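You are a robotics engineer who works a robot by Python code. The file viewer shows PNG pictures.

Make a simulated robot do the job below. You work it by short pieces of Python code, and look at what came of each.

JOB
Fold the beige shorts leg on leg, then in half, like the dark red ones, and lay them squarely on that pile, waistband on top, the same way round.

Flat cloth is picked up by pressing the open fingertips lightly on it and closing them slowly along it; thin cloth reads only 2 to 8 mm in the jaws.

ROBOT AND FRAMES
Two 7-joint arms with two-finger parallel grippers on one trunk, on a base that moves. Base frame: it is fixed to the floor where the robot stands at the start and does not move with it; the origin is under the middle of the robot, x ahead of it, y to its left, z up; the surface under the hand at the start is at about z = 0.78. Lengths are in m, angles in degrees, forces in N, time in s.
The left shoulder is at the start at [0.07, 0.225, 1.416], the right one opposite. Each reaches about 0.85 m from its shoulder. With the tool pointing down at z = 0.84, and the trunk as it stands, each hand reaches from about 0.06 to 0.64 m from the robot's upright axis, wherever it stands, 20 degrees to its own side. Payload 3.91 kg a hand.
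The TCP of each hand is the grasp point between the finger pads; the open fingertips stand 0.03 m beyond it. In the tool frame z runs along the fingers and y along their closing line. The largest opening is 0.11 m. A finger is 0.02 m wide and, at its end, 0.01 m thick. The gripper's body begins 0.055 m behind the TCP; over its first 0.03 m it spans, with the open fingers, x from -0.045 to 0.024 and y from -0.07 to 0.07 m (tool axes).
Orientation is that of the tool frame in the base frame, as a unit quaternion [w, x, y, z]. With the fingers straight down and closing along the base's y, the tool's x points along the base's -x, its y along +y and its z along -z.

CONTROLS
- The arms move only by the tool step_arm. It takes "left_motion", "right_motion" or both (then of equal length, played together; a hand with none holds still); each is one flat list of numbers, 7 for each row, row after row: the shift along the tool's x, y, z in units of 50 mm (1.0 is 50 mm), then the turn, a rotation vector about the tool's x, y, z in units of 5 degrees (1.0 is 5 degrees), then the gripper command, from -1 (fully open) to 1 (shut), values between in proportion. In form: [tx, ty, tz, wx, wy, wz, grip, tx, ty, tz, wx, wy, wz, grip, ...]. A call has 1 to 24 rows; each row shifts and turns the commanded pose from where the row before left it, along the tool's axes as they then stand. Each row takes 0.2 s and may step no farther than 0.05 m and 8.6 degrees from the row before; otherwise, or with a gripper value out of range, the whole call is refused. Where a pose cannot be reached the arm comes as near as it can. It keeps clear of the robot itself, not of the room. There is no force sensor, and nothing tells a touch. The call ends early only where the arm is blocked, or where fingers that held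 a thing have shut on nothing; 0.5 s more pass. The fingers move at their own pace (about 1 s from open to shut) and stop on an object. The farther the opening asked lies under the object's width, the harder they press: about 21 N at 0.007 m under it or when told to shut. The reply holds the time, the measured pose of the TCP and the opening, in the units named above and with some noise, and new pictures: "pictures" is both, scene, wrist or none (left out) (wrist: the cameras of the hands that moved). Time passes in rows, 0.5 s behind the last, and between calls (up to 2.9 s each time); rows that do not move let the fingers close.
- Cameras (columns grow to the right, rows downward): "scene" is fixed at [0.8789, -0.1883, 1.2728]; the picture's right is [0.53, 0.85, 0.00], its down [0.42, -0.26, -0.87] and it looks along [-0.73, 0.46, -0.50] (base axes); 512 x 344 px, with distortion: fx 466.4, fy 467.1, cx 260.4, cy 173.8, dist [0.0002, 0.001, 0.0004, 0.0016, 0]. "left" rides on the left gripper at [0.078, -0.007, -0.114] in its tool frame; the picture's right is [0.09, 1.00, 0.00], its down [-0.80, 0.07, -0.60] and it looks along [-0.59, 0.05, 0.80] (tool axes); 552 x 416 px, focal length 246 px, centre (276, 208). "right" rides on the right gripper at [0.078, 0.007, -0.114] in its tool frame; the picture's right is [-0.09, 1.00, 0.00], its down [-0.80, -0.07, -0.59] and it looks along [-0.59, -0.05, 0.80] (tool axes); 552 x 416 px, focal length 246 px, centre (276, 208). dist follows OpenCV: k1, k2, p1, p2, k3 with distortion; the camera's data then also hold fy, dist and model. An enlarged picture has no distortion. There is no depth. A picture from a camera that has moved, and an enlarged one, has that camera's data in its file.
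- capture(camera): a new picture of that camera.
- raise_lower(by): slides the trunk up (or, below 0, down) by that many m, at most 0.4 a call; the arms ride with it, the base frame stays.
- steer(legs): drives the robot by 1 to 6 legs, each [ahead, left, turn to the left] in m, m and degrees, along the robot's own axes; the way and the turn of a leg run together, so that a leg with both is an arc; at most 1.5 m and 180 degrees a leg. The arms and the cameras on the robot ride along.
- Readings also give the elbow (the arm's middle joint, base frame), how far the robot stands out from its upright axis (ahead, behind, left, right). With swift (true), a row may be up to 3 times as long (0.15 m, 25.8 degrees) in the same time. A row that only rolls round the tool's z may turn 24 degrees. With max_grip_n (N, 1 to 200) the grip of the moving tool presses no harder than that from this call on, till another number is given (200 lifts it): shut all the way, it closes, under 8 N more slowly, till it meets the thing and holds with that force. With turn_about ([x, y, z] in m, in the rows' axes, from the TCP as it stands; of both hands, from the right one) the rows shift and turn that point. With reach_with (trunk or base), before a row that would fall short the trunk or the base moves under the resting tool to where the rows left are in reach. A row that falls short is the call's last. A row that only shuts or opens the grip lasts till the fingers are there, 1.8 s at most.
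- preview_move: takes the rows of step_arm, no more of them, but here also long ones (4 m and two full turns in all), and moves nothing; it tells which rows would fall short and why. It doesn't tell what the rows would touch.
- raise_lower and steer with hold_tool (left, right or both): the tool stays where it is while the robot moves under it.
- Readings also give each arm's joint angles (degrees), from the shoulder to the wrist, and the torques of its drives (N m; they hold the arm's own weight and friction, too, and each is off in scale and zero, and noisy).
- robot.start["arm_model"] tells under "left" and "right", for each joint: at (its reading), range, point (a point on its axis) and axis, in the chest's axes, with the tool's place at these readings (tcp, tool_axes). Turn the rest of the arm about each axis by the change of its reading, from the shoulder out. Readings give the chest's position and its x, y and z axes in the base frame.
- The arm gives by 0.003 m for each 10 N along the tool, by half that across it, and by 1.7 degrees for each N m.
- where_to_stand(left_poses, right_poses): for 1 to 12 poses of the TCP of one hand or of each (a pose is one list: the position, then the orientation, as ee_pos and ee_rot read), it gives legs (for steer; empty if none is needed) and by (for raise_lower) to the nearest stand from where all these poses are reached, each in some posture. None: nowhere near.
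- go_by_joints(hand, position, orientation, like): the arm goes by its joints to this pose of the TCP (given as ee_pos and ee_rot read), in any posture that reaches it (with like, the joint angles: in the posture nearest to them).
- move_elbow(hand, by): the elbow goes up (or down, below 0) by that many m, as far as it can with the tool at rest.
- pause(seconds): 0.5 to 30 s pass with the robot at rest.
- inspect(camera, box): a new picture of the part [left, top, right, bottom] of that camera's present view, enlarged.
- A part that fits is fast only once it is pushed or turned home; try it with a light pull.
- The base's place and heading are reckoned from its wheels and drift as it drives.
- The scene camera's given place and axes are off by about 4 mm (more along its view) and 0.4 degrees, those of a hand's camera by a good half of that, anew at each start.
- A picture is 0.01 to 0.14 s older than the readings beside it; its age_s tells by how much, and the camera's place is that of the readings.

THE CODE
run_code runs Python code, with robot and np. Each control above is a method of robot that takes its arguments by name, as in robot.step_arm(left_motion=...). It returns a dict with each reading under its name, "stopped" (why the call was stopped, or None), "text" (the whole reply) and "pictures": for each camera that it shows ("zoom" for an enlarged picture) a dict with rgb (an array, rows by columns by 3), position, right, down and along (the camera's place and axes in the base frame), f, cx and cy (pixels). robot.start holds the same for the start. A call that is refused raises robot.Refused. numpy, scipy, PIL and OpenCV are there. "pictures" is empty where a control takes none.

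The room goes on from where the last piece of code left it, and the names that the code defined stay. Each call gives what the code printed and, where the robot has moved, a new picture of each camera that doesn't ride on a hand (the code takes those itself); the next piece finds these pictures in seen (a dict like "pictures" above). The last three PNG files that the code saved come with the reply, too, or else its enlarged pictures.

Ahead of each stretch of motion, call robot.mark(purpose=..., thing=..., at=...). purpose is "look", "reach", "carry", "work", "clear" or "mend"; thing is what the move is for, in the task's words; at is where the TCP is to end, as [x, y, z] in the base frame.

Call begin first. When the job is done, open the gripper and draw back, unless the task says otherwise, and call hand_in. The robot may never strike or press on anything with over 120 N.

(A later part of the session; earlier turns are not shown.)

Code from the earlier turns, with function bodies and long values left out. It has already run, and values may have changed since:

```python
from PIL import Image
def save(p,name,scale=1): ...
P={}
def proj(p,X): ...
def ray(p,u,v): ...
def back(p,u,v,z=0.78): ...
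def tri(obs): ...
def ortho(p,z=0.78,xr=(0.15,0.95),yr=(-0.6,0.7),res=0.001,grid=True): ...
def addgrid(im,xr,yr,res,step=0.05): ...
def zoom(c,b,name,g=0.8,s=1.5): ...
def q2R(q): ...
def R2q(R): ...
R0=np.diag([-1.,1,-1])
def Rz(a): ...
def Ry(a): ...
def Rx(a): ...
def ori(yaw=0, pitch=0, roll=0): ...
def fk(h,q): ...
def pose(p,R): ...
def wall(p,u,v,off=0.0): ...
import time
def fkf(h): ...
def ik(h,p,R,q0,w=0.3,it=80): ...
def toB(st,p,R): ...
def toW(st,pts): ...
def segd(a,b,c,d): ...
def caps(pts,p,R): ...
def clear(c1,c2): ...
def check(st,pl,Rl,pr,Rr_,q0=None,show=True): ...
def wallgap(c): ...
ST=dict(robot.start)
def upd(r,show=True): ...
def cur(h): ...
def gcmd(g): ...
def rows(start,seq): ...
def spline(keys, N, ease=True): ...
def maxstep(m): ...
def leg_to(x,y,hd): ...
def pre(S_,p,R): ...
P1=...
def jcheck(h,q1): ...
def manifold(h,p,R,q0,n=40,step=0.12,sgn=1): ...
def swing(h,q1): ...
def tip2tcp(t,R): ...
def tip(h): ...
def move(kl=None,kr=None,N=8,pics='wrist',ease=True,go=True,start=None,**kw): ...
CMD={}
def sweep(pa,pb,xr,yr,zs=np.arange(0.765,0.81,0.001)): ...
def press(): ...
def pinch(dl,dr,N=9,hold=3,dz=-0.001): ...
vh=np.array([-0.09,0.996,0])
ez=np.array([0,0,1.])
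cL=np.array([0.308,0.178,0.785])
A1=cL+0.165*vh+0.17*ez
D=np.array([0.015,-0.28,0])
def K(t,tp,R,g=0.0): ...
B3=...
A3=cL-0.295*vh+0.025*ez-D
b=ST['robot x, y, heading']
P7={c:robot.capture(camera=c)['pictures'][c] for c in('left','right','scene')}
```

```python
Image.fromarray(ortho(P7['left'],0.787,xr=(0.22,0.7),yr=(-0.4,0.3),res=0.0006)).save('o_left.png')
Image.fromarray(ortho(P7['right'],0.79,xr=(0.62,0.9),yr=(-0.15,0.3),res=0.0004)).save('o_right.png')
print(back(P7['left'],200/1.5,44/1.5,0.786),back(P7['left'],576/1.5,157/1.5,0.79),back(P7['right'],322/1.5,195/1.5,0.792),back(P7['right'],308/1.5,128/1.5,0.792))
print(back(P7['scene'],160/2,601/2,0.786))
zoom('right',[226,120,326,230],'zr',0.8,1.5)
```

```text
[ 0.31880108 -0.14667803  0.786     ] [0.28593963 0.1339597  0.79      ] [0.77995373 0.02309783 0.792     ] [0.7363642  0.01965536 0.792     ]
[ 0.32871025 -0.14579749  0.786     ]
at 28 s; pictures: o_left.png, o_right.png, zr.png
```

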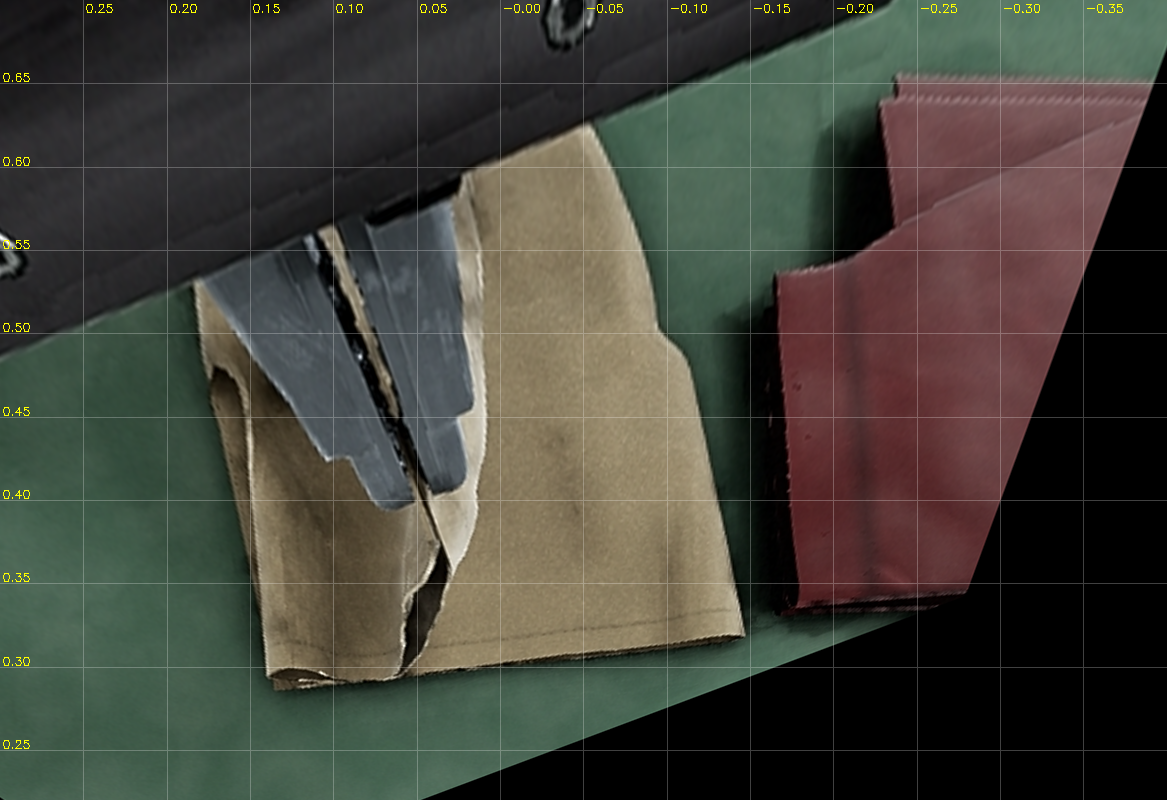

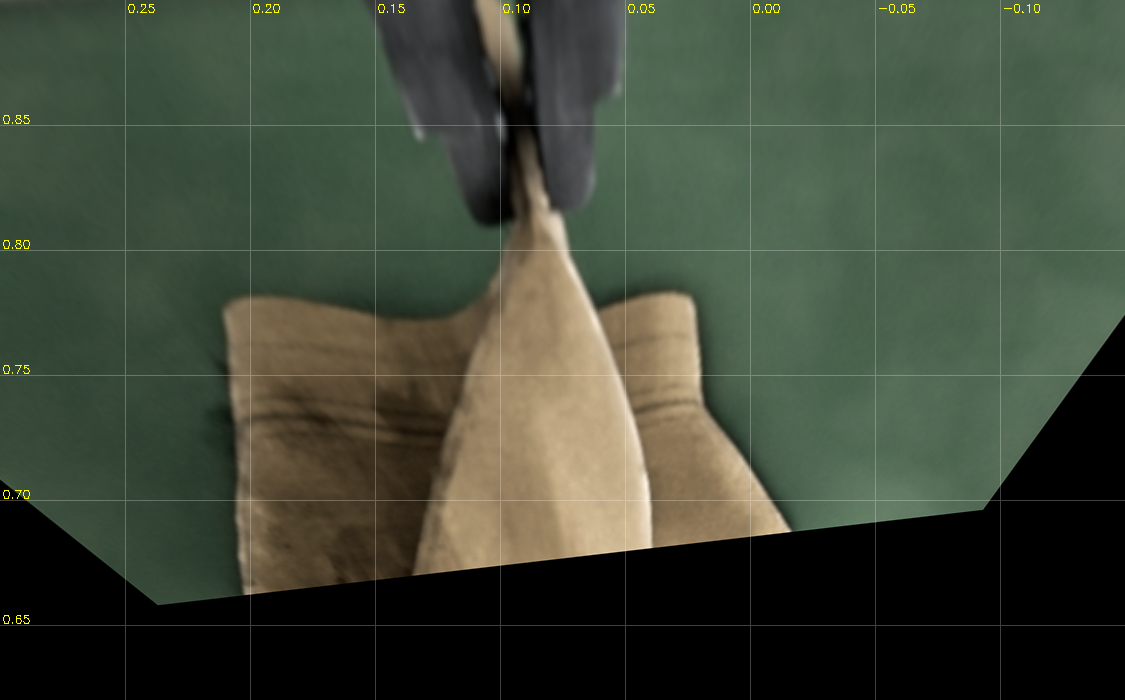

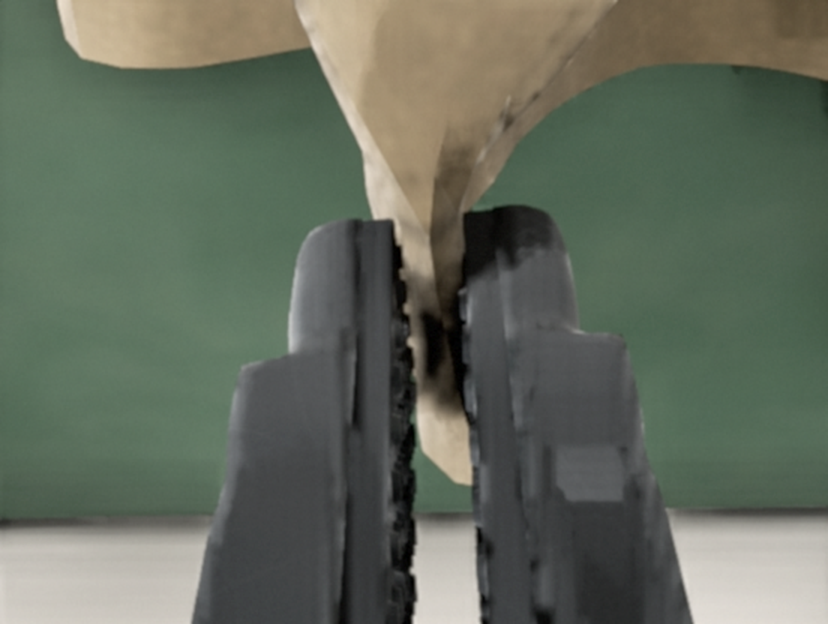

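```python
A3=np.array([0.339,-0.120,0.803]); B3=np.array([0.757,0.052,0.818])
RL3=ori(10,8,0); RR3=ori(7,20,33)
a0=tip('left'); b0=tip('right')
kl=[K(0.5,a0*0.45+A3*0.55+0.008*ez,ori(9,9,-4)),K(1,A3,RL3)]
kr=[K(0.5,b0*0.5+B3*0.5,ori(9,21,16)),K(1,B3,RR3)]
robot.mark(purpose='work',thing='lay the left leg of the beige shorts on the right leg',at=[float(v) for v in tip2tcp(A3,RL3)])
r=move(kl,kr,N=13)
if r:
    P8=r['pictures']; save(P8['left'],'left.png',1.5); save(P8['right'],'right.png',1.5); save(robot.capture(camera='scene')['pictures']['scene'],'scene.png',2)
```

```text
{'left_motion': (0.021, 1.2), 'right_motion': (0.007, 3.2)}
t 31.7 stopped None
  left [ 0.3351 -0.1195  0.8334] z [ 0.14  0.03 -0.99] y [-0.18  0.98  0.  ] gap 0.0029 elbow [0.272, 0.162, 1.152] q [53.8, -4.2, -119.2, 102.5, -70.3, -48.6, 163.7]
  right [0.7487 0.0368 0.8419] z [ 0.28  0.55 -0.79] y [-0.1   0.83  0.54] gap 0.0057 elbow [0.385, -0.239, 1.041] q [3.1, -10.1, 22.3, 84.9, -24.4, -52.5, 42.3]
  base [0.1834, -0.186, 44.6] chest [0.1882, -0.1819, 1.3386]
at 32 s; pictures: scene, left.png, right.png, scene.png
```

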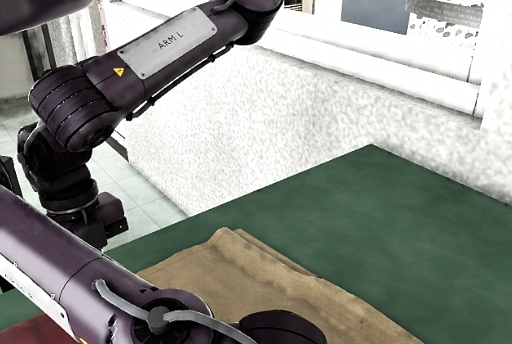

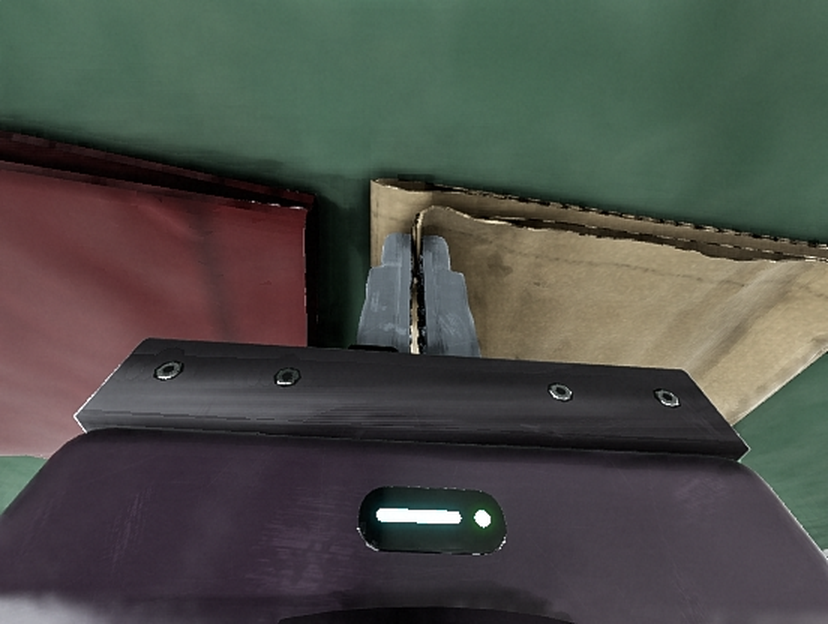

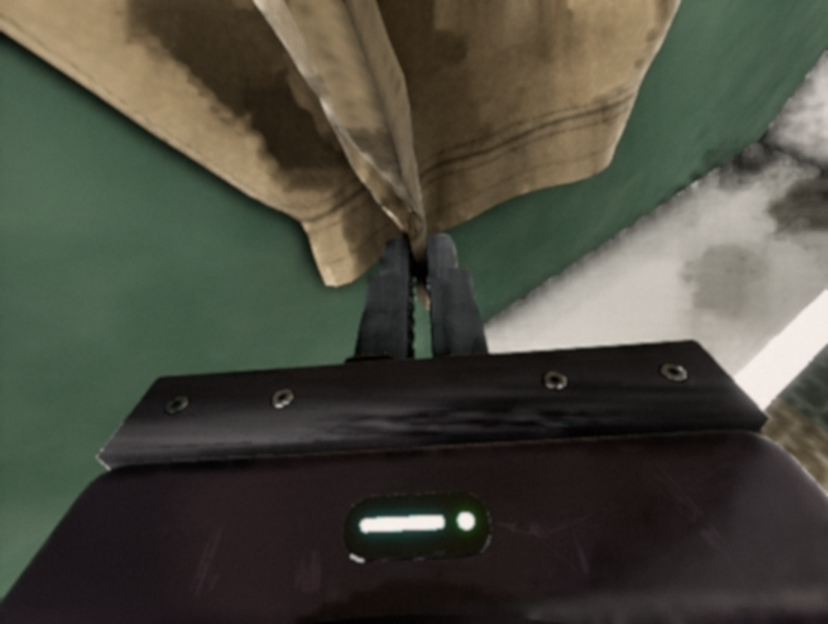

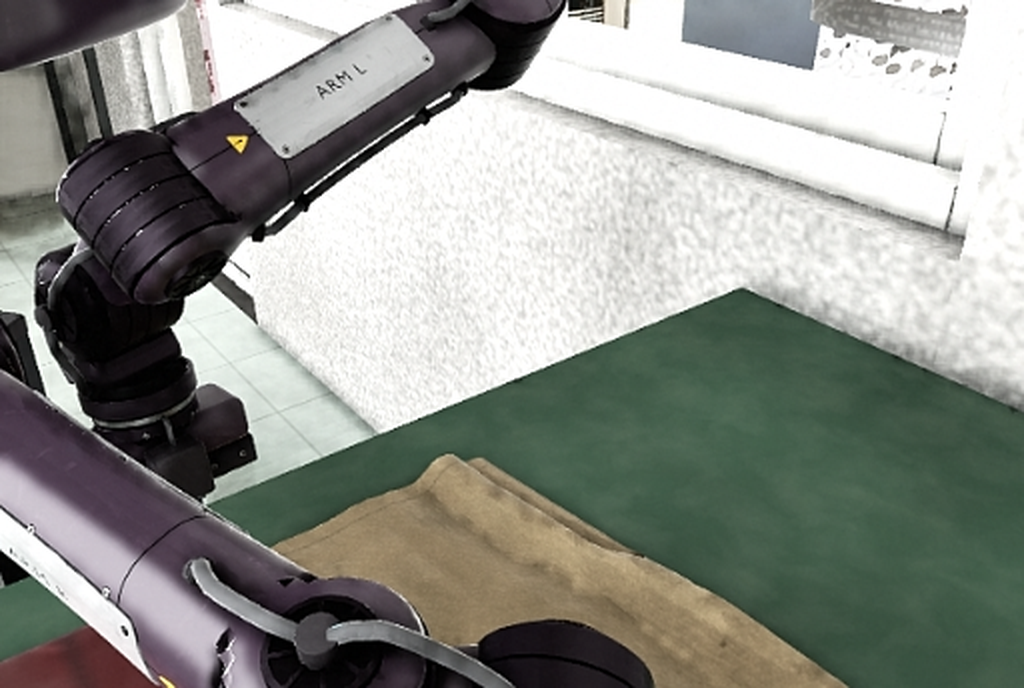

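```python
Image.fromarray(np.vstack([ortho(P8['right'],0.797,xr=(0.62,0.85),yr=(-0.2,0.3),res=0.0005),ortho(P8['left'],0.795,xr=(0.25,0.5),yr=(-0.2,0.3),res=0.0005)])).save('o.png')
zoom('right',[130,0,350,200],'zr',0.7,1.7)
zoom('scene',[170,200,350,320],'zs',1,2)
```

```text
at 33 s; pictures: o.png, zr.png, zs.png
```

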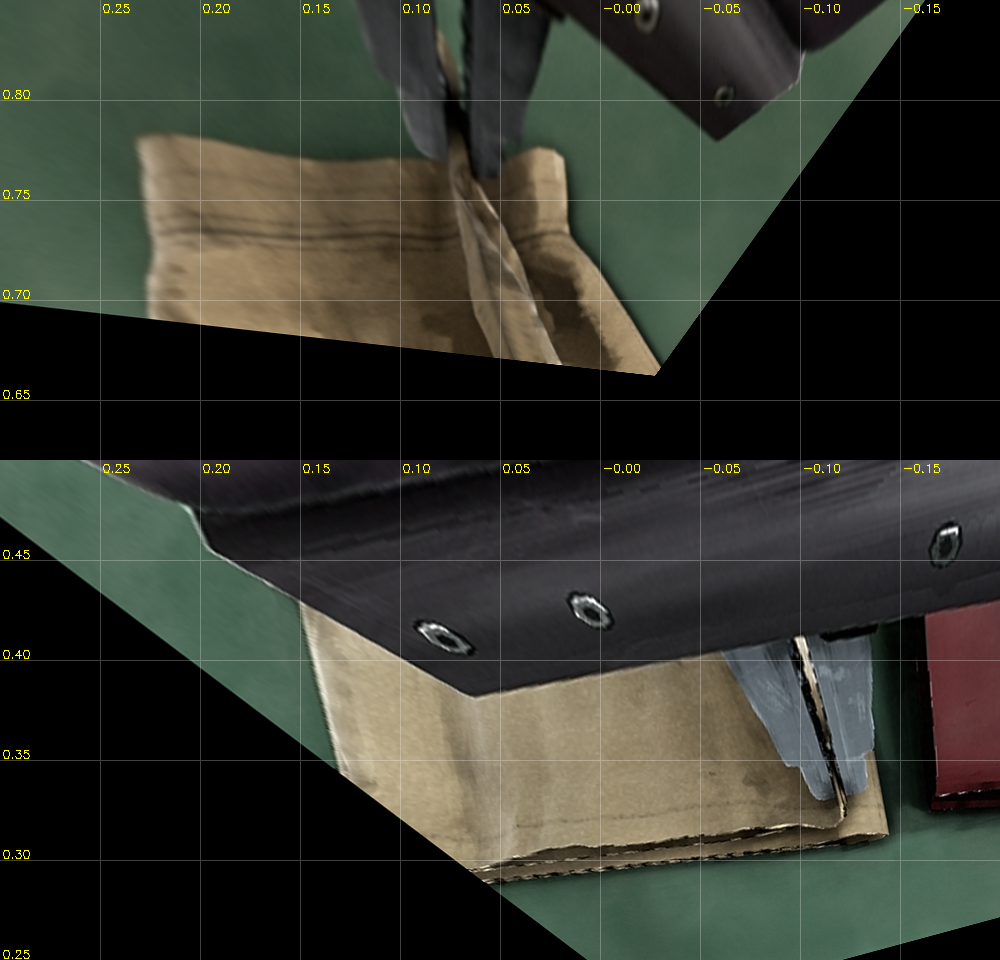

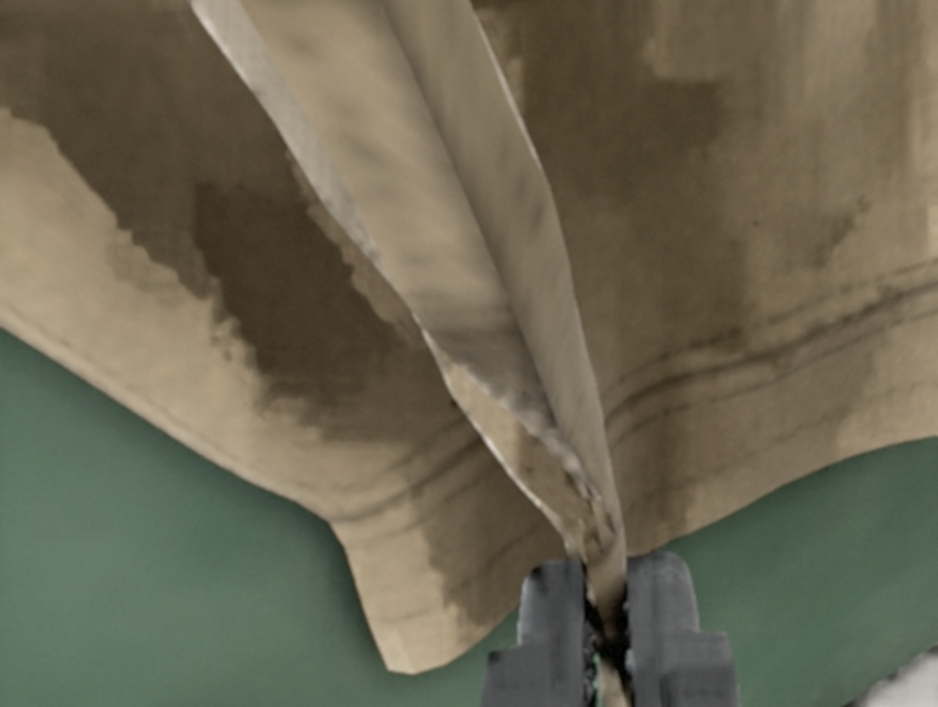

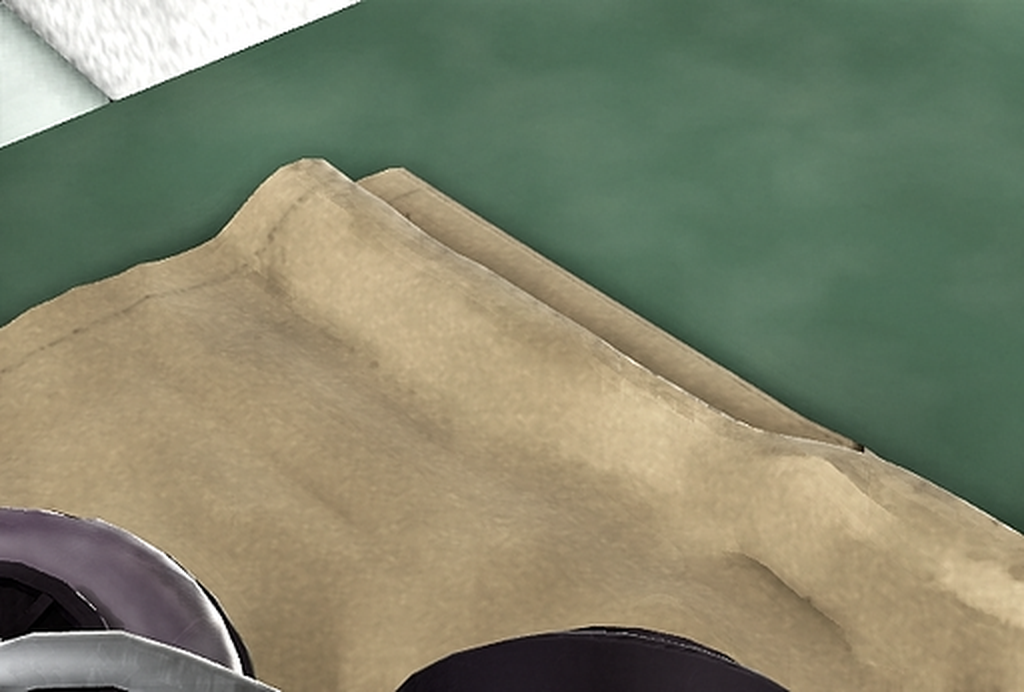

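```python
robot.mark(purpose='clear',thing='beige shorts, folded leg on leg',at=[0.75,-0.02,0.87])
kl=[K(0.45,A3+[0,-0.004,0.002],RL3,0.04),K(0.7,A3+[0.002,-0.02,0.018],RL3,0.045),K(1,A3+[0.01,-0.015,0.06],RL3,0.05)]
kr=[K(0.45,B3+[0,-0.006,0.004],RR3,0.045),K(0.8,B3+[-0.004,-0.06,0.008],RR3,0.05),K(1,B3+[-0.015,-0.08,0.04],ori(7,20,27),0.05)]
r=move(kl,kr,N=12,ease=False)
if r:
    P9=r['pictures']; save(P9['left'],'left.png',1.5); save(P9['right'],'right.png',1.5); save(robot.capture(camera='scene')['pictures']['scene'],'scene.png',2)
```

```text
{'left_motion': (0.015, 0.0), 'right_motion': (0.02, 2.5)}
left hand would fall short: row 10, 11, 12 (row 10: the arm would meet the robot's body; short by 0.008 m and 0.0 degrees; another posture of the arm reaches the last pose; with reach_with the robot looks for a place from which the rows are in reach)
at 33 s; pictures: scene
```

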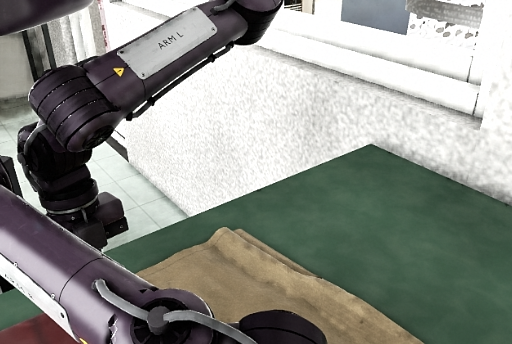

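```python
kl=[K(0.45,A3+[0,-0.003,0.002],RL3,0.05),K(0.7,A3+[0.002,-0.004,0.025],RL3,0.055),K(1,A3+[0.015,0.02,0.07],ori(8,8,-3),0.055)]
r=move(kl,kr,N=12,ease=False)
if r:
    P9=r['pictures']; save(P9['left'],'left.png',1.5); save(P9['right'],'right.png',1.5); save(robot.capture(camera='scene')['pictures']['scene'],'scene.png',2)
```

```text
{'left_motion': (0.019, 1.0), 'right_motion': (0.02, 2.5)}
t 35.5 stopped None
  left [ 0.349  -0.0993  0.9024] z [ 0.15 -0.03 -0.99] y [-0.14  0.99 -0.05] gap 0.0546 elbow [0.272, 0.196, 1.181] q [60.4, 0.7, -109.9, 114.5, -79.4, -42.8, 167.5]
  right [ 0.7342 -0.0423  0.8842] z [ 0.28  0.46 -0.84] y [-0.11  0.89  0.45] gap 0.0503 elbow [0.361, -0.275, 1.036] q [-5.0, -8.7, 27.0, 102.0, -38.6, -63.1, 52.3]
  base [0.1835, -0.186, 44.6] chest [0.1882, -0.1821, 1.3374]
at 36 s; pictures: scene, left.png, right.png, scene.png
```

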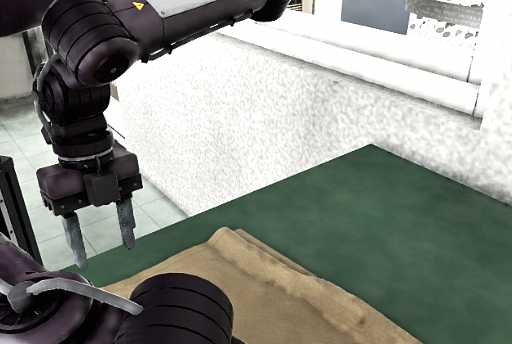

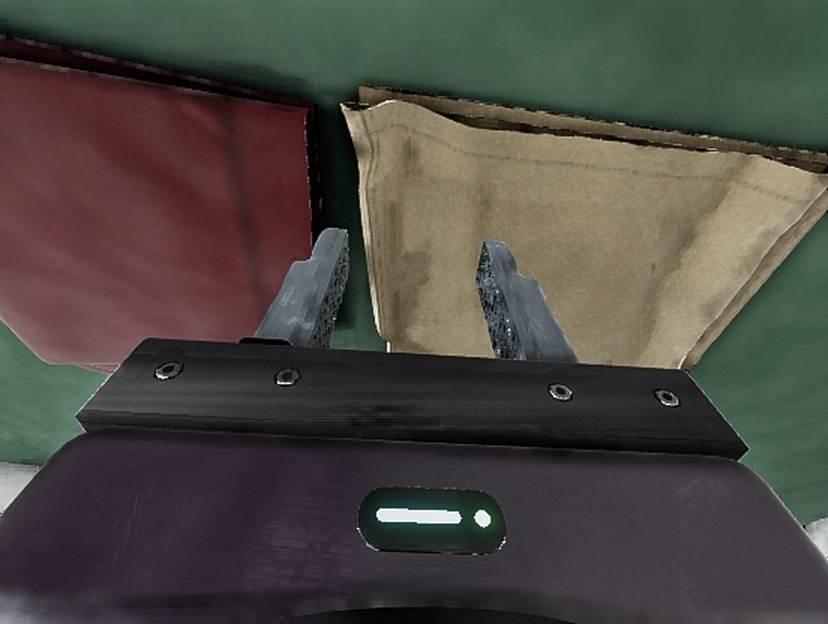

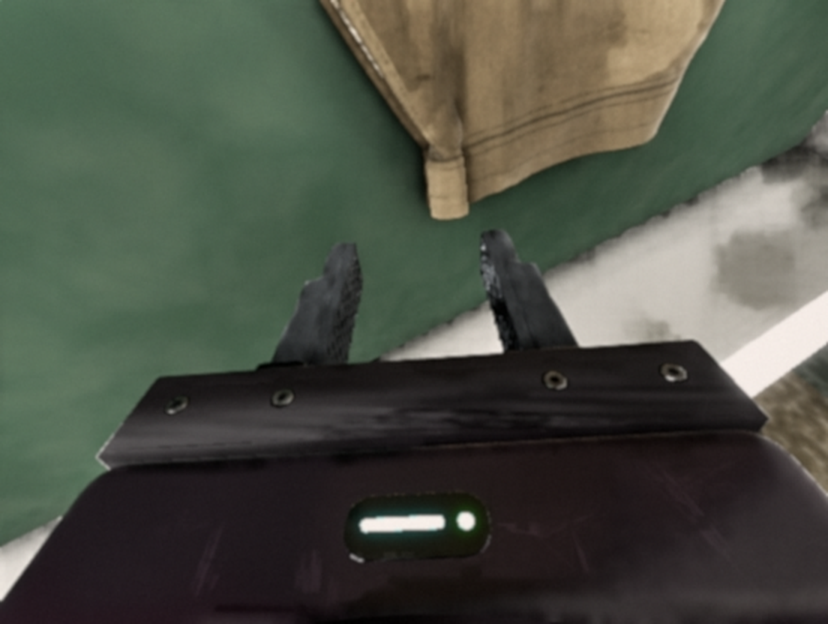

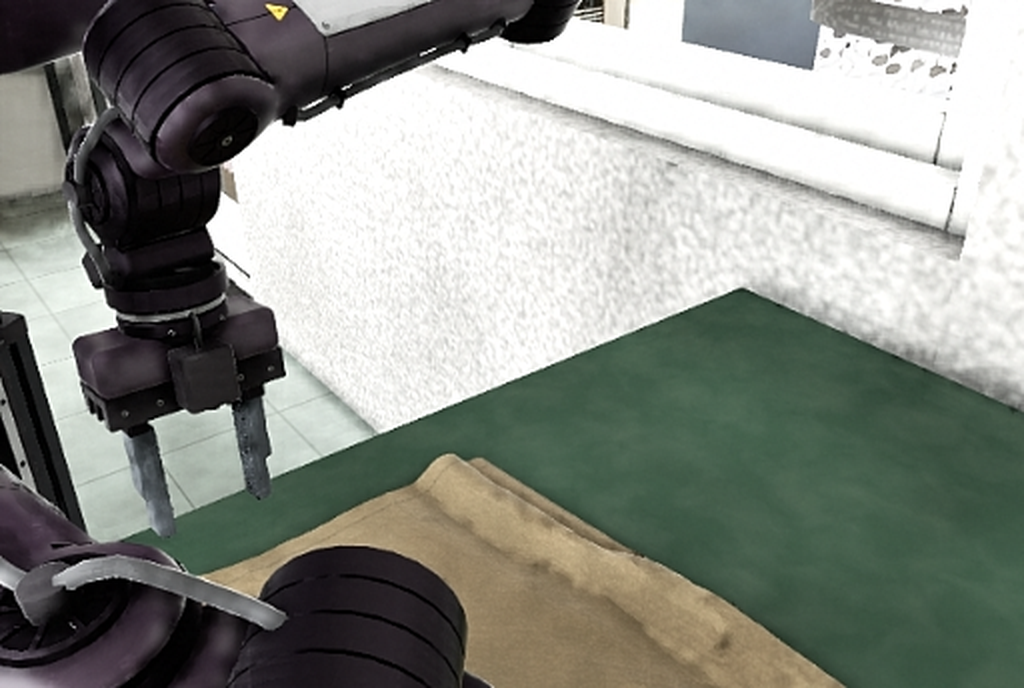

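```python
zoom('right',[200,0,400,160],'zr',0.7,1.7)
Image.fromarray(np.vstack([ortho(P9['right'],0.797,xr=(0.6,0.85),yr=(-0.2,0.3),res=0.0005),ortho(P9['left'],0.795,xr=(0.25,0.55),yr=(-0.2,0.3),res=0.0005)])).save('o.png')
zoom('left',[190,40,330,240],'zl',0.8,1.7)
```

```text
at 36 s; pictures: zr.png, o.png, zl.png
```

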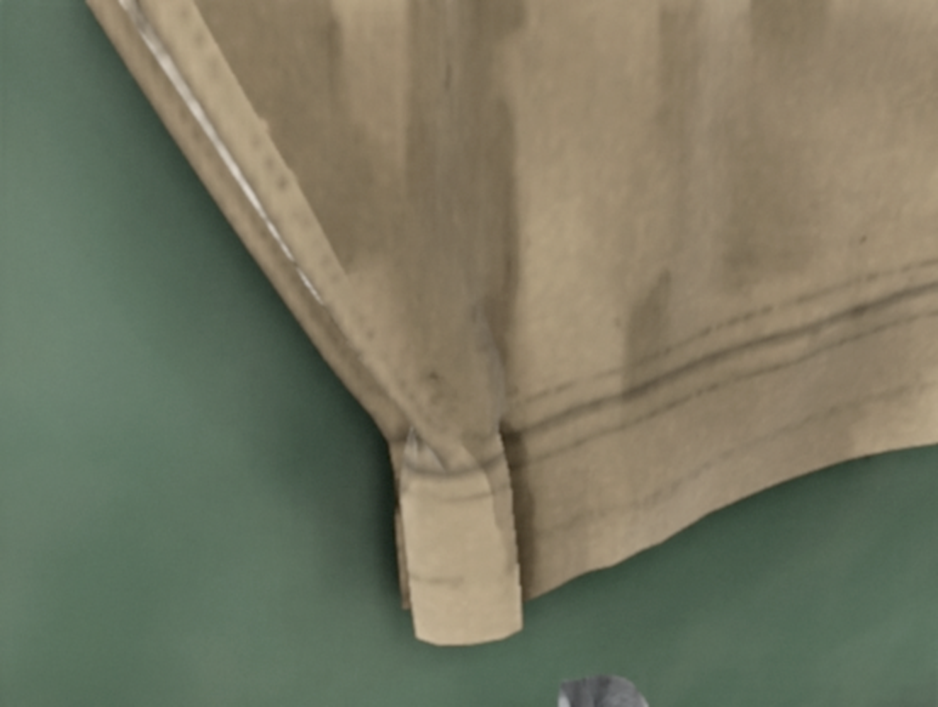

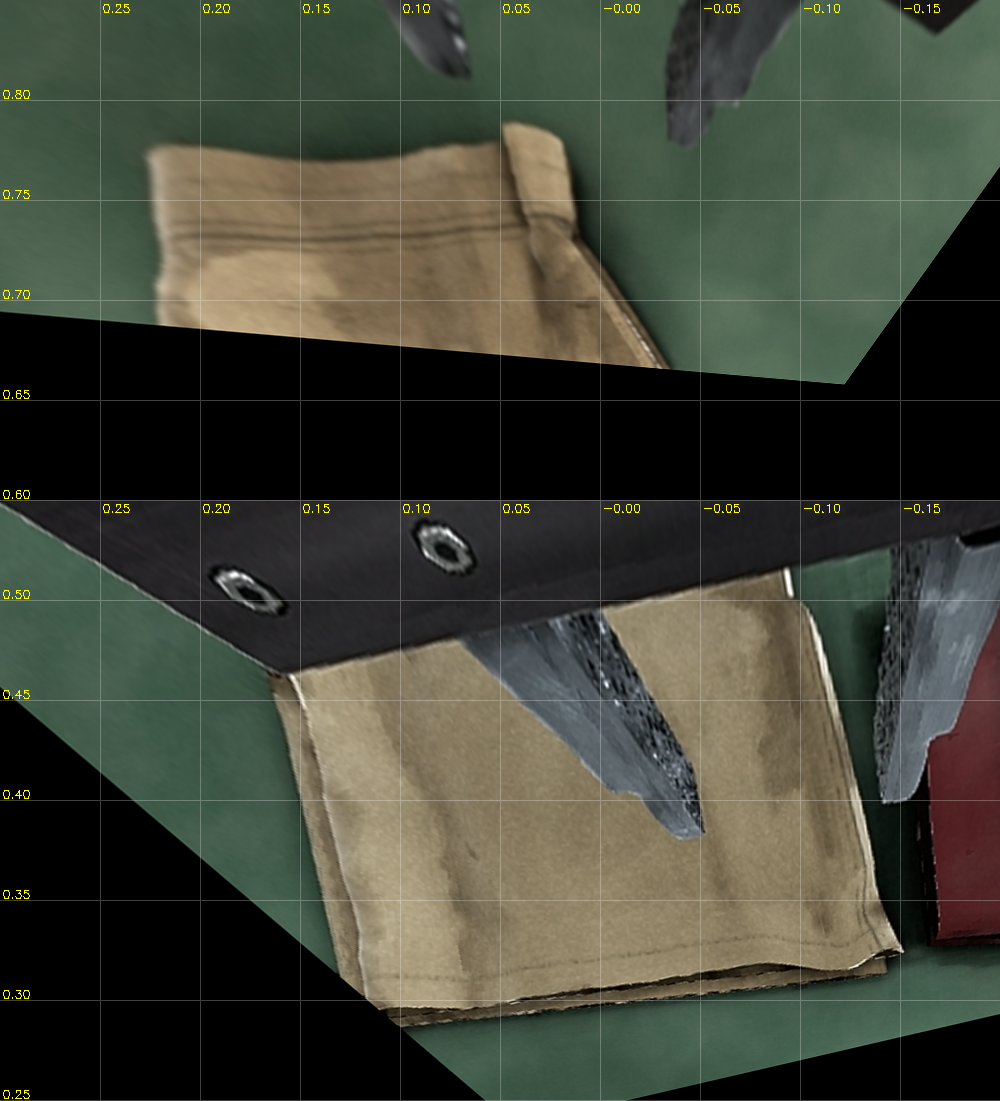

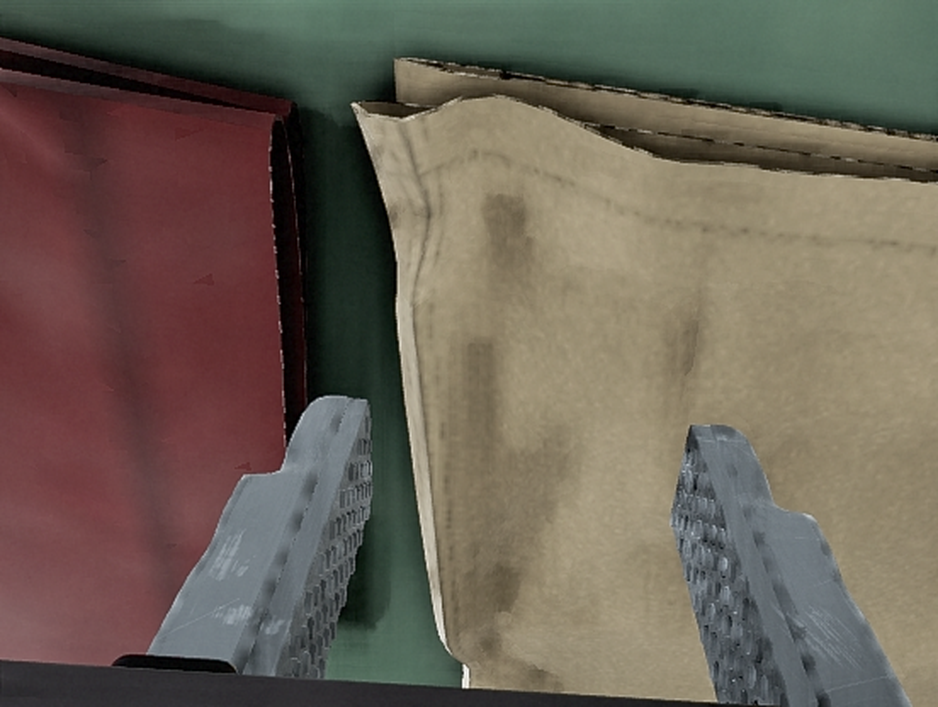

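```python
print('red waist near',tri([(P['right'],366/2,149/2),(P7['left'],155/1.5,55/1.5),(P9['left'],305/1.5,110/1.5)]))
print('red waist near (same stand)',tri([(P8['left'],304/1.5,210/1.5),(P7['left'],155/1.5,55/1.5),(P9['left'],305/1.5,110/1.5)]))
print('red waist far',tri([(P['right'],448/2,399/2),(P7['left'],192/1.5,265/1.5)]))
print('red hem far',tri([(P1['right'],532/2,128/2),(P7['left'],143/1.5,307/1.5)]))
print('red fold far',tri([(P1['right'],355/2,259/2),(P9['left'],47/1.5,364/1.5)]))
for z in (0.795,0.80,0.805):
    print(z,'fold near',back(P['right'],-1,234/2,z).round(3),'fold far',back(P1['right'],355/2,259/2,z).round(3),'waist near',back(P['right'],366/2,149/2,z).round(3),back(P7['left'],155/1.5,55/1.5,z).round(3),'waist far',back(P['right'],448/2,399/2,z).round(3),back(P7['left'],192/1.5,265/1.5,z).round(3))
print('table right edge',back(P1['right'],0,312/2).round(3),back(P1['right'],458/2,462/2).round(3))
print('right sill',back(P1['right'],0,484/2,0.884).round(3),back(P1['right'],185/2,522/2,0.884).round(3),'back sill',back(P1['right'],935/2,432/2,0.884).round(3),back(P1['right'],1100/2,378/2,0.884).round(3))
```

```text
red waist near (array([ 0.33015965, -0.16325252,  0.80443549]), [array([-6.2, -1.2]), array([4.3, 1.4]), array([4.6, 3.6])])
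red waist near (same stand) (array([ 0.32953168, -0.16745249,  0.80292312]), [array([-0.6,  1.7]), array([ 0.7, -1.4]), array([-0.4,  0.6])])
red waist far (array([ 0.51547548, -0.14851512,  0.80813857]), [array([-2.7, -1.2]), array([2.8, 2.3])])
red hem far (array([ 0.61671047, -0.21043769,  0.80132536]), [array([-5.2,  1.2]), array([4.4, 2.1])])
red fold far (array([ 0.621379  , -0.40618269,  0.80287314]), [array([-2.8,  1.8]), array([ 5.6, -0.4])])
0.795 fold near [ 0.362 -0.432  0.795] fold far [ 0.626 -0.406  0.795] waist near [ 0.333 -0.159  0.795] [ 0.334 -0.173  0.795] waist far [ 0.527 -0.149  0.795] [ 0.527 -0.16   0.795]
0.8 fold near [ 0.361 -0.427  0.8  ] fold far [ 0.623 -0.401  0.8  ] waist near [ 0.333 -0.158  0.8  ] [ 0.332 -0.17   0.8  ] waist far [ 0.524 -0.147  0.8  ] [ 0.521 -0.157  0.8  ]
0.805 fold near [ 0.36  -0.421  0.805] fold far [ 0.621 -0.397  0.805] waist near [ 0.332 -0.156  0.805] [ 0.33  -0.167  0.805] waist far [ 0.52  -0.146  0.805] [ 0.516 -0.154  0.805]
table right edge [ 0.465 -0.772  0.78 ] [ 1.039 -0.678  0.78 ]
right sill [ 0.552 -1.013  0.884] [ 0.77  -1.018  0.884] back sill [1.163 0.002 0.884] [1.118 0.141 0.884]
at 36 s; pictures: none, as the robot has not moved
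```

```python
def now():
    b=ST['robot x, y, heading']; return (b[0],b[1],b[2],ST['chest position'][2])
def chain(stages,start=None):
    sl=[];sr=[]
    for st,(pl,Rl),(pr,Rr_) in stages:
        sl.append((*pre(st,tip2tcp(pl,Rl),Rl),0.0)); sr.append((*pre(st,tip2tcp(pr,Rr_),Rr_),0.0))
    t=robot.preview_move(left_motion=rows(cur('left'),sl),right_motion=rows(cur('right'),sr))['text']
    return t
import re
def short(t): return re.sub(r'; another posture.*?reach(?=\)|$)|; with reach_with[^)]*','',t).replace('\n',' | ').replace(' (1 is at the shoulder)','').replace('hand would fall short','')[:260]
def pair(c,ang,z,half=0.0975):
    d=Rz(ang)@[0,half,0]; c=np.array([c[0],c[1],z]); return c+d,c-d
S2=now(); G=(0.514,0.04); F=(0.497,-0.392)
def plan(S3,rollL,rollR,yR=0,zt=1.44,pL=12,pR=0,zl=None):
    sg=1 if yR==0 else -1
    def hands(st,c,ang,z,rl,rr,pl=pL,pr=pR):
        a_,b_=pair(c,ang,z); return (st,(a_,ori(ang-90,pl,rl)),(b_,ori(ang-90+yR,pr,sg*rr)))
    S2h=(*S2[:3],zt); S3h=(*S3,zt); S3l=(*S3,zl or zt)
    st=[(S2,([0.44,0.04,0.92],ori(-35,10)),([0.63,-0.05,0.92],ori(-40 if yR==0 else 50,10,0))),
        hands(S2,G,6,0.88,0,0),hands(S2,G,6,0.785,0,0),
        hands(S2h,G,6,0.95,0,10),hands(S2h,G,6,1.05,0,20)]
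    c0=toB(S2h,[*G,1.05],R0)[0]; a0=6-S2[2]; c1=toB(S3h,[0.475,-0.19,1.05],R0)[0]; a1=96-S3[2]
    for s in (0.25,0.5,0.75,1):
        st.append(hands((0,0,0,0),c0+s*(c1-c0),a0+s*(a1-a0),c0[2],0,20))
    st+=[hands(S3h,(0.483,-0.27),96,0.97,rollL*0.3,20),hands(S3l,(0.49,-0.34),96,0.89,rollL*0.6,(20+rollR)/2),hands(S3l,F,96,0.835,rollL,rollR)]
    return st
for S3 in ((0.10,-0.40,20),(0.10,-0.42,32),(0.10,-0.45,44.6),(0.12,-0.35,5)):
    for yR in (0,180):
        print(S3,yR,short(chain(plan(S3,15,30,yR,zl=1.36))))
```

```text
(0.1, -0.4, 20) 0 left : row 10, 11, 12 (row 10: the arm would meet the other arm; short by 0.017 m and 1.0 degrees) | right : row 8, 9, 10, 12 (row 8: the arm would meet the robot's body; short by 0.017 m and 6.0 degrees)
(0.1, -0.4, 20) 180 left : row 11, 12 (row 11: joint 5, 7 at its end; short by 0.07 m and 4.0 degrees)
(0.1, -0.42, 32) 0 left : row 10, 11, 12 (row 10: the arm would meet the other arm; short by 0.004 m and 0.0 degrees; the last pose is in reach with the trunk moved by -0.05 m) | right : row 8, 9, 10 (row 8: the arm would meet the robot's body; short by 0.005 m and 2.0 degrees)
(0.1, -0.42, 32) 180 left : row 11, 12 (row 11: the arm would meet the other arm; short by 0.032 m and 2.0 degrees; the last pose is in reach with the trunk moved by -0.05 m)
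(0.1, -0.45, 44.6) 0 left : row 11, 12 (row 11: the arm would meet the other arm; short by 0.053 m and 3.0 degrees; no clear posture reaches the last pose from here; it does with the base -0.071 m ahead and -0.071 to the left; it does with the tool turned by [-15.0, -1.0, -3.0] de
(0.1, -0.45, 44.6) 180 left : row 11, 12 (row 11: the arm would meet the other arm; short by 0.041 m and 2.0 degrees; no clear posture reaches the last pose from here; it does with the base -0.071 m ahead and -0.071 to the left; it does with the tool turned by [-15.0, -1.0, -3.0] de
(0.12, -0.35, 5) 0 left : row 9, 10, 11, 12 (row 9: joint 5, 7 at its end; short by 0.009 m and 13.0 degrees) | right : row 8, 9, 10, 11, 12 (row 8: the arm would meet the robot's body; short by 0.027 m and 10.0 degrees)
(0.12, -0.35, 5) 180 left : row 9, 10, 11, 12 (row 9: joint 5, 7 at its end; short by 0.009 m and 13.0 degrees)
at 36 s; pictures: scene
```

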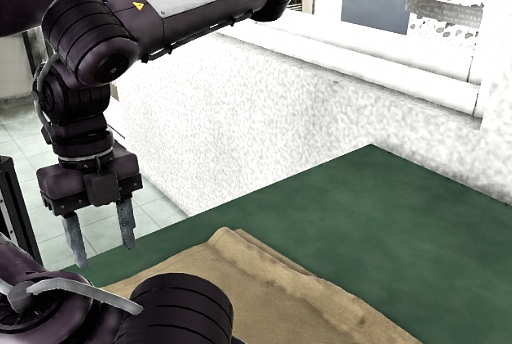

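```python
t0=time.time()
for S3 in ((0.02,-0.45,20),(0.02,-0.45,32),(0.02,-0.48,44.6),(0.06,-0.50,32),(-0.04,-0.45,32)):
    for yR in (0,180):
        for rl,rr in ((0,30),(20,30)):
            print(S3,yR,rl,rr,short(chain(plan(S3,rl,rr,yR,zl=1.32,pL=15)))[:200])
print(time.time()-t0)
```

```text
(0.02, -0.45, 20) 0 0 30 left : row 12 (row 12: the arm would meet the other arm; short by 0.046 m and 0.0 degrees) | right : row 8, 9, 10, 11, 12 (row 8: the arm would meet the robot's body; short by 0.044 m and 13.0 degrees
(0.02, -0.45, 20) 0 20 30 left : row 11, 12 (row 11: the arm would meet the other arm; short by 0.036 m and 3.0 degrees) | right : row 8, 9, 10, 11 (row 8: the arm would meet the robot's body; short by 0.044 m and 13.0 degrees
(0.02, -0.45, 20) 180 0 30 every row is in reach
(0.02, -0.45, 20) 180 20 30 left : row 11, 12 (row 11: joint 5, 7 at its end; short by 0.011 m and 1.0 degrees)
(0.02, -0.45, 32) 0 0 30 left : row 11, 12 (row 11: the arm would meet the other arm; short by 0.052 m and 0.0 degrees) | right : row 8, 9, 10, 11 (row 8: the arm would meet the robot's body; short by 0.023 m and 7.0 degrees)
(0.02, -0.45, 32) 0 20 30 left : row 11, 12 (row 11: the arm would meet the other arm; short by 0.039 m and 3.0 degrees; no clear posture reaches the last pose from here; it does with the base -0.071 m ahead and -0.071 to the 
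(0.02, -0.45, 32) 180 0 30 left : row 11, 12 (row 11: the arm would meet the other arm; short by 0.004 m and 0.0 degrees)
(0.02, -0.45, 32) 180 20 30 left : row 11, 12 (row 11: the arm would meet the other arm; short by 0.027 m and 2.0 degrees; no clear posture reaches the last pose from here; it does with the base -0.071 m ahead and -0.071 to the 
(0.02, -0.48, 44.6) 0 0 30 left : row 11, 12 (row 11: the arm would meet the other arm; short by 0.049 m and 0.0 degrees) | right : row 8, 9, 10, 11 (row 8: the arm would meet the robot's body; short by 0.007 m and 2.0 degrees)
(0.02, -0.48, 44.6) 0 20 30 left : row 11, 12 (row 11: the arm would meet the other arm; short by 0.076 m and 5.0 degrees; no clear posture reaches the last pose from here; it does with the base -0.071 m ahead and -0.071 to the 
(0.02, -0.48, 44.6) 180 0 30 left : row 11 (row 11: the arm would meet the other arm; short by 0.011 m and 0.0 degrees)
(0.02, -0.48, 44.6) 180 20 30 left : row 11, 12 (row 11: the arm would meet the other arm; short by 0.04 m and 3.0 degrees; no clear posture reaches the last pose from here; it does with the base -0.071 m ahead and -0.071 to the l
(0.06, -0.5, 32) 0 0 30 left : row 12 (row 12: the arm would meet the other arm; short by 0.019 m and 0.0 degrees) | right : row 8, 9, 10, 11, 12 (row 8: the arm would meet the robot's body; short by 0.017 m and 5.0 degrees)
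(0.06, -0.5, 32) 0 20 30 left : row 12 (row 12: the arm would meet the other arm; short by 0.08 m and 8.0 degrees) | right : row 8, 9, 10, 11, 12 (row 8: the arm would meet the robot's body; short by 0.017 m and 5.0 degrees)
(0.06, -0.5, 32) 180 0 30 every row is in reach
(0.06, -0.5, 32) 180 20 30 left : row 12 (row 12: the arm would meet the other arm; short by 0.075 m and 8.0 degrees)
(-0.04, -0.45, 32) 0 0 30 left : row 11, 12 (row 11: the arm would meet the other arm; short by 0.071 m and 0.0 degrees) | right : row 8, 9, 10, 11, 12 (row 8: the arm would meet the robot's body; short by 0.036 m and 11.0 deg
(-0.04, -0.45, 32) 0 20 30 left : row 10, 11, 12 (row 10: the arm would meet the other arm; short by 0.024 m and 1.0 degrees; no clear posture reaches the last pose from here; it does with the base 0.0 m ahead and -0.1 to the l
(-0.04, -0.45, 32) 180 0 30 every row is in reach
(-0.04, -0.45, 32) 180 20 30 left : row 12 (row 12: the arm would meet the other arm; short by 0.073 m and 7.0 degrees; no clear posture reaches the last pose from here; it does with the base 0.0 m ahead and -0.1 to the left; it 
10.661070108413696
at 36 s; pictures: scene
```

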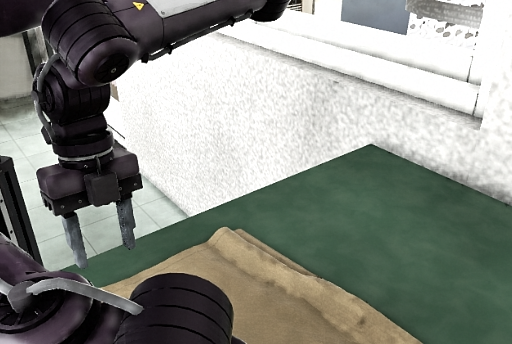

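```python
gl,gr=pair(G,6,0.90)
RLg=ori(-84,12,0); RRg=ori(96,3,0)
robot.mark(purpose='reach',thing='middle line of the beige shorts',at=[float(v) for v in tip2tcp(gl,RLg)])
kl=[K(0.5,[0.435,0.04,0.905],ori(-36,10,-1),0.075),K(1,gl,RLg,0.085)]
kr=[K(0.5,[0.635,-0.05,0.915],ori(52,11,12),0.075),K(1,gr,RRg,0.085)]
r=move(kl,kr,N=15)
if r:
    P10=r['pictures']; save(P10['left'],'left.png',1.5); save(P10['right'],'right.png',1.5)
    Image.fromarray(np.hstack([ortho(P10[c],0.793,xr=(0.25,0.85),yr=(-0.2,0.3),res=0.0007) for c in('left','right')])).save('o.png')
```

```text
{'left_motion': (0.025, 7.9), 'right_motion': (0.018, 8.4)}
t 41.0 stopped None
  left [0.5032 0.144  0.9281] z [ 0.02 -0.21 -0.98] y [ 0.99  0.11 -0.  ] gap 0.0847 elbow [0.249, 0.272, 1.319] q [88.6, 14.1, -117.3, 83.6, -55.7, 11.8, 32.6]
  right [ 0.5224 -0.0596  0.9285] z [-0.    0.05 -1.  ] y [-0.99 -0.11 -0.  ] gap 0.0862 elbow [0.661, -0.325, 1.205] q [51.7, 48.0, -78.8, 120.5, -83.5, -31.8, 105.8]
  base [0.1835, -0.186, 44.6] chest [0.1891, -0.1806, 1.338]
at 41 s; pictures: scene, left.png, right.png, o.png
```

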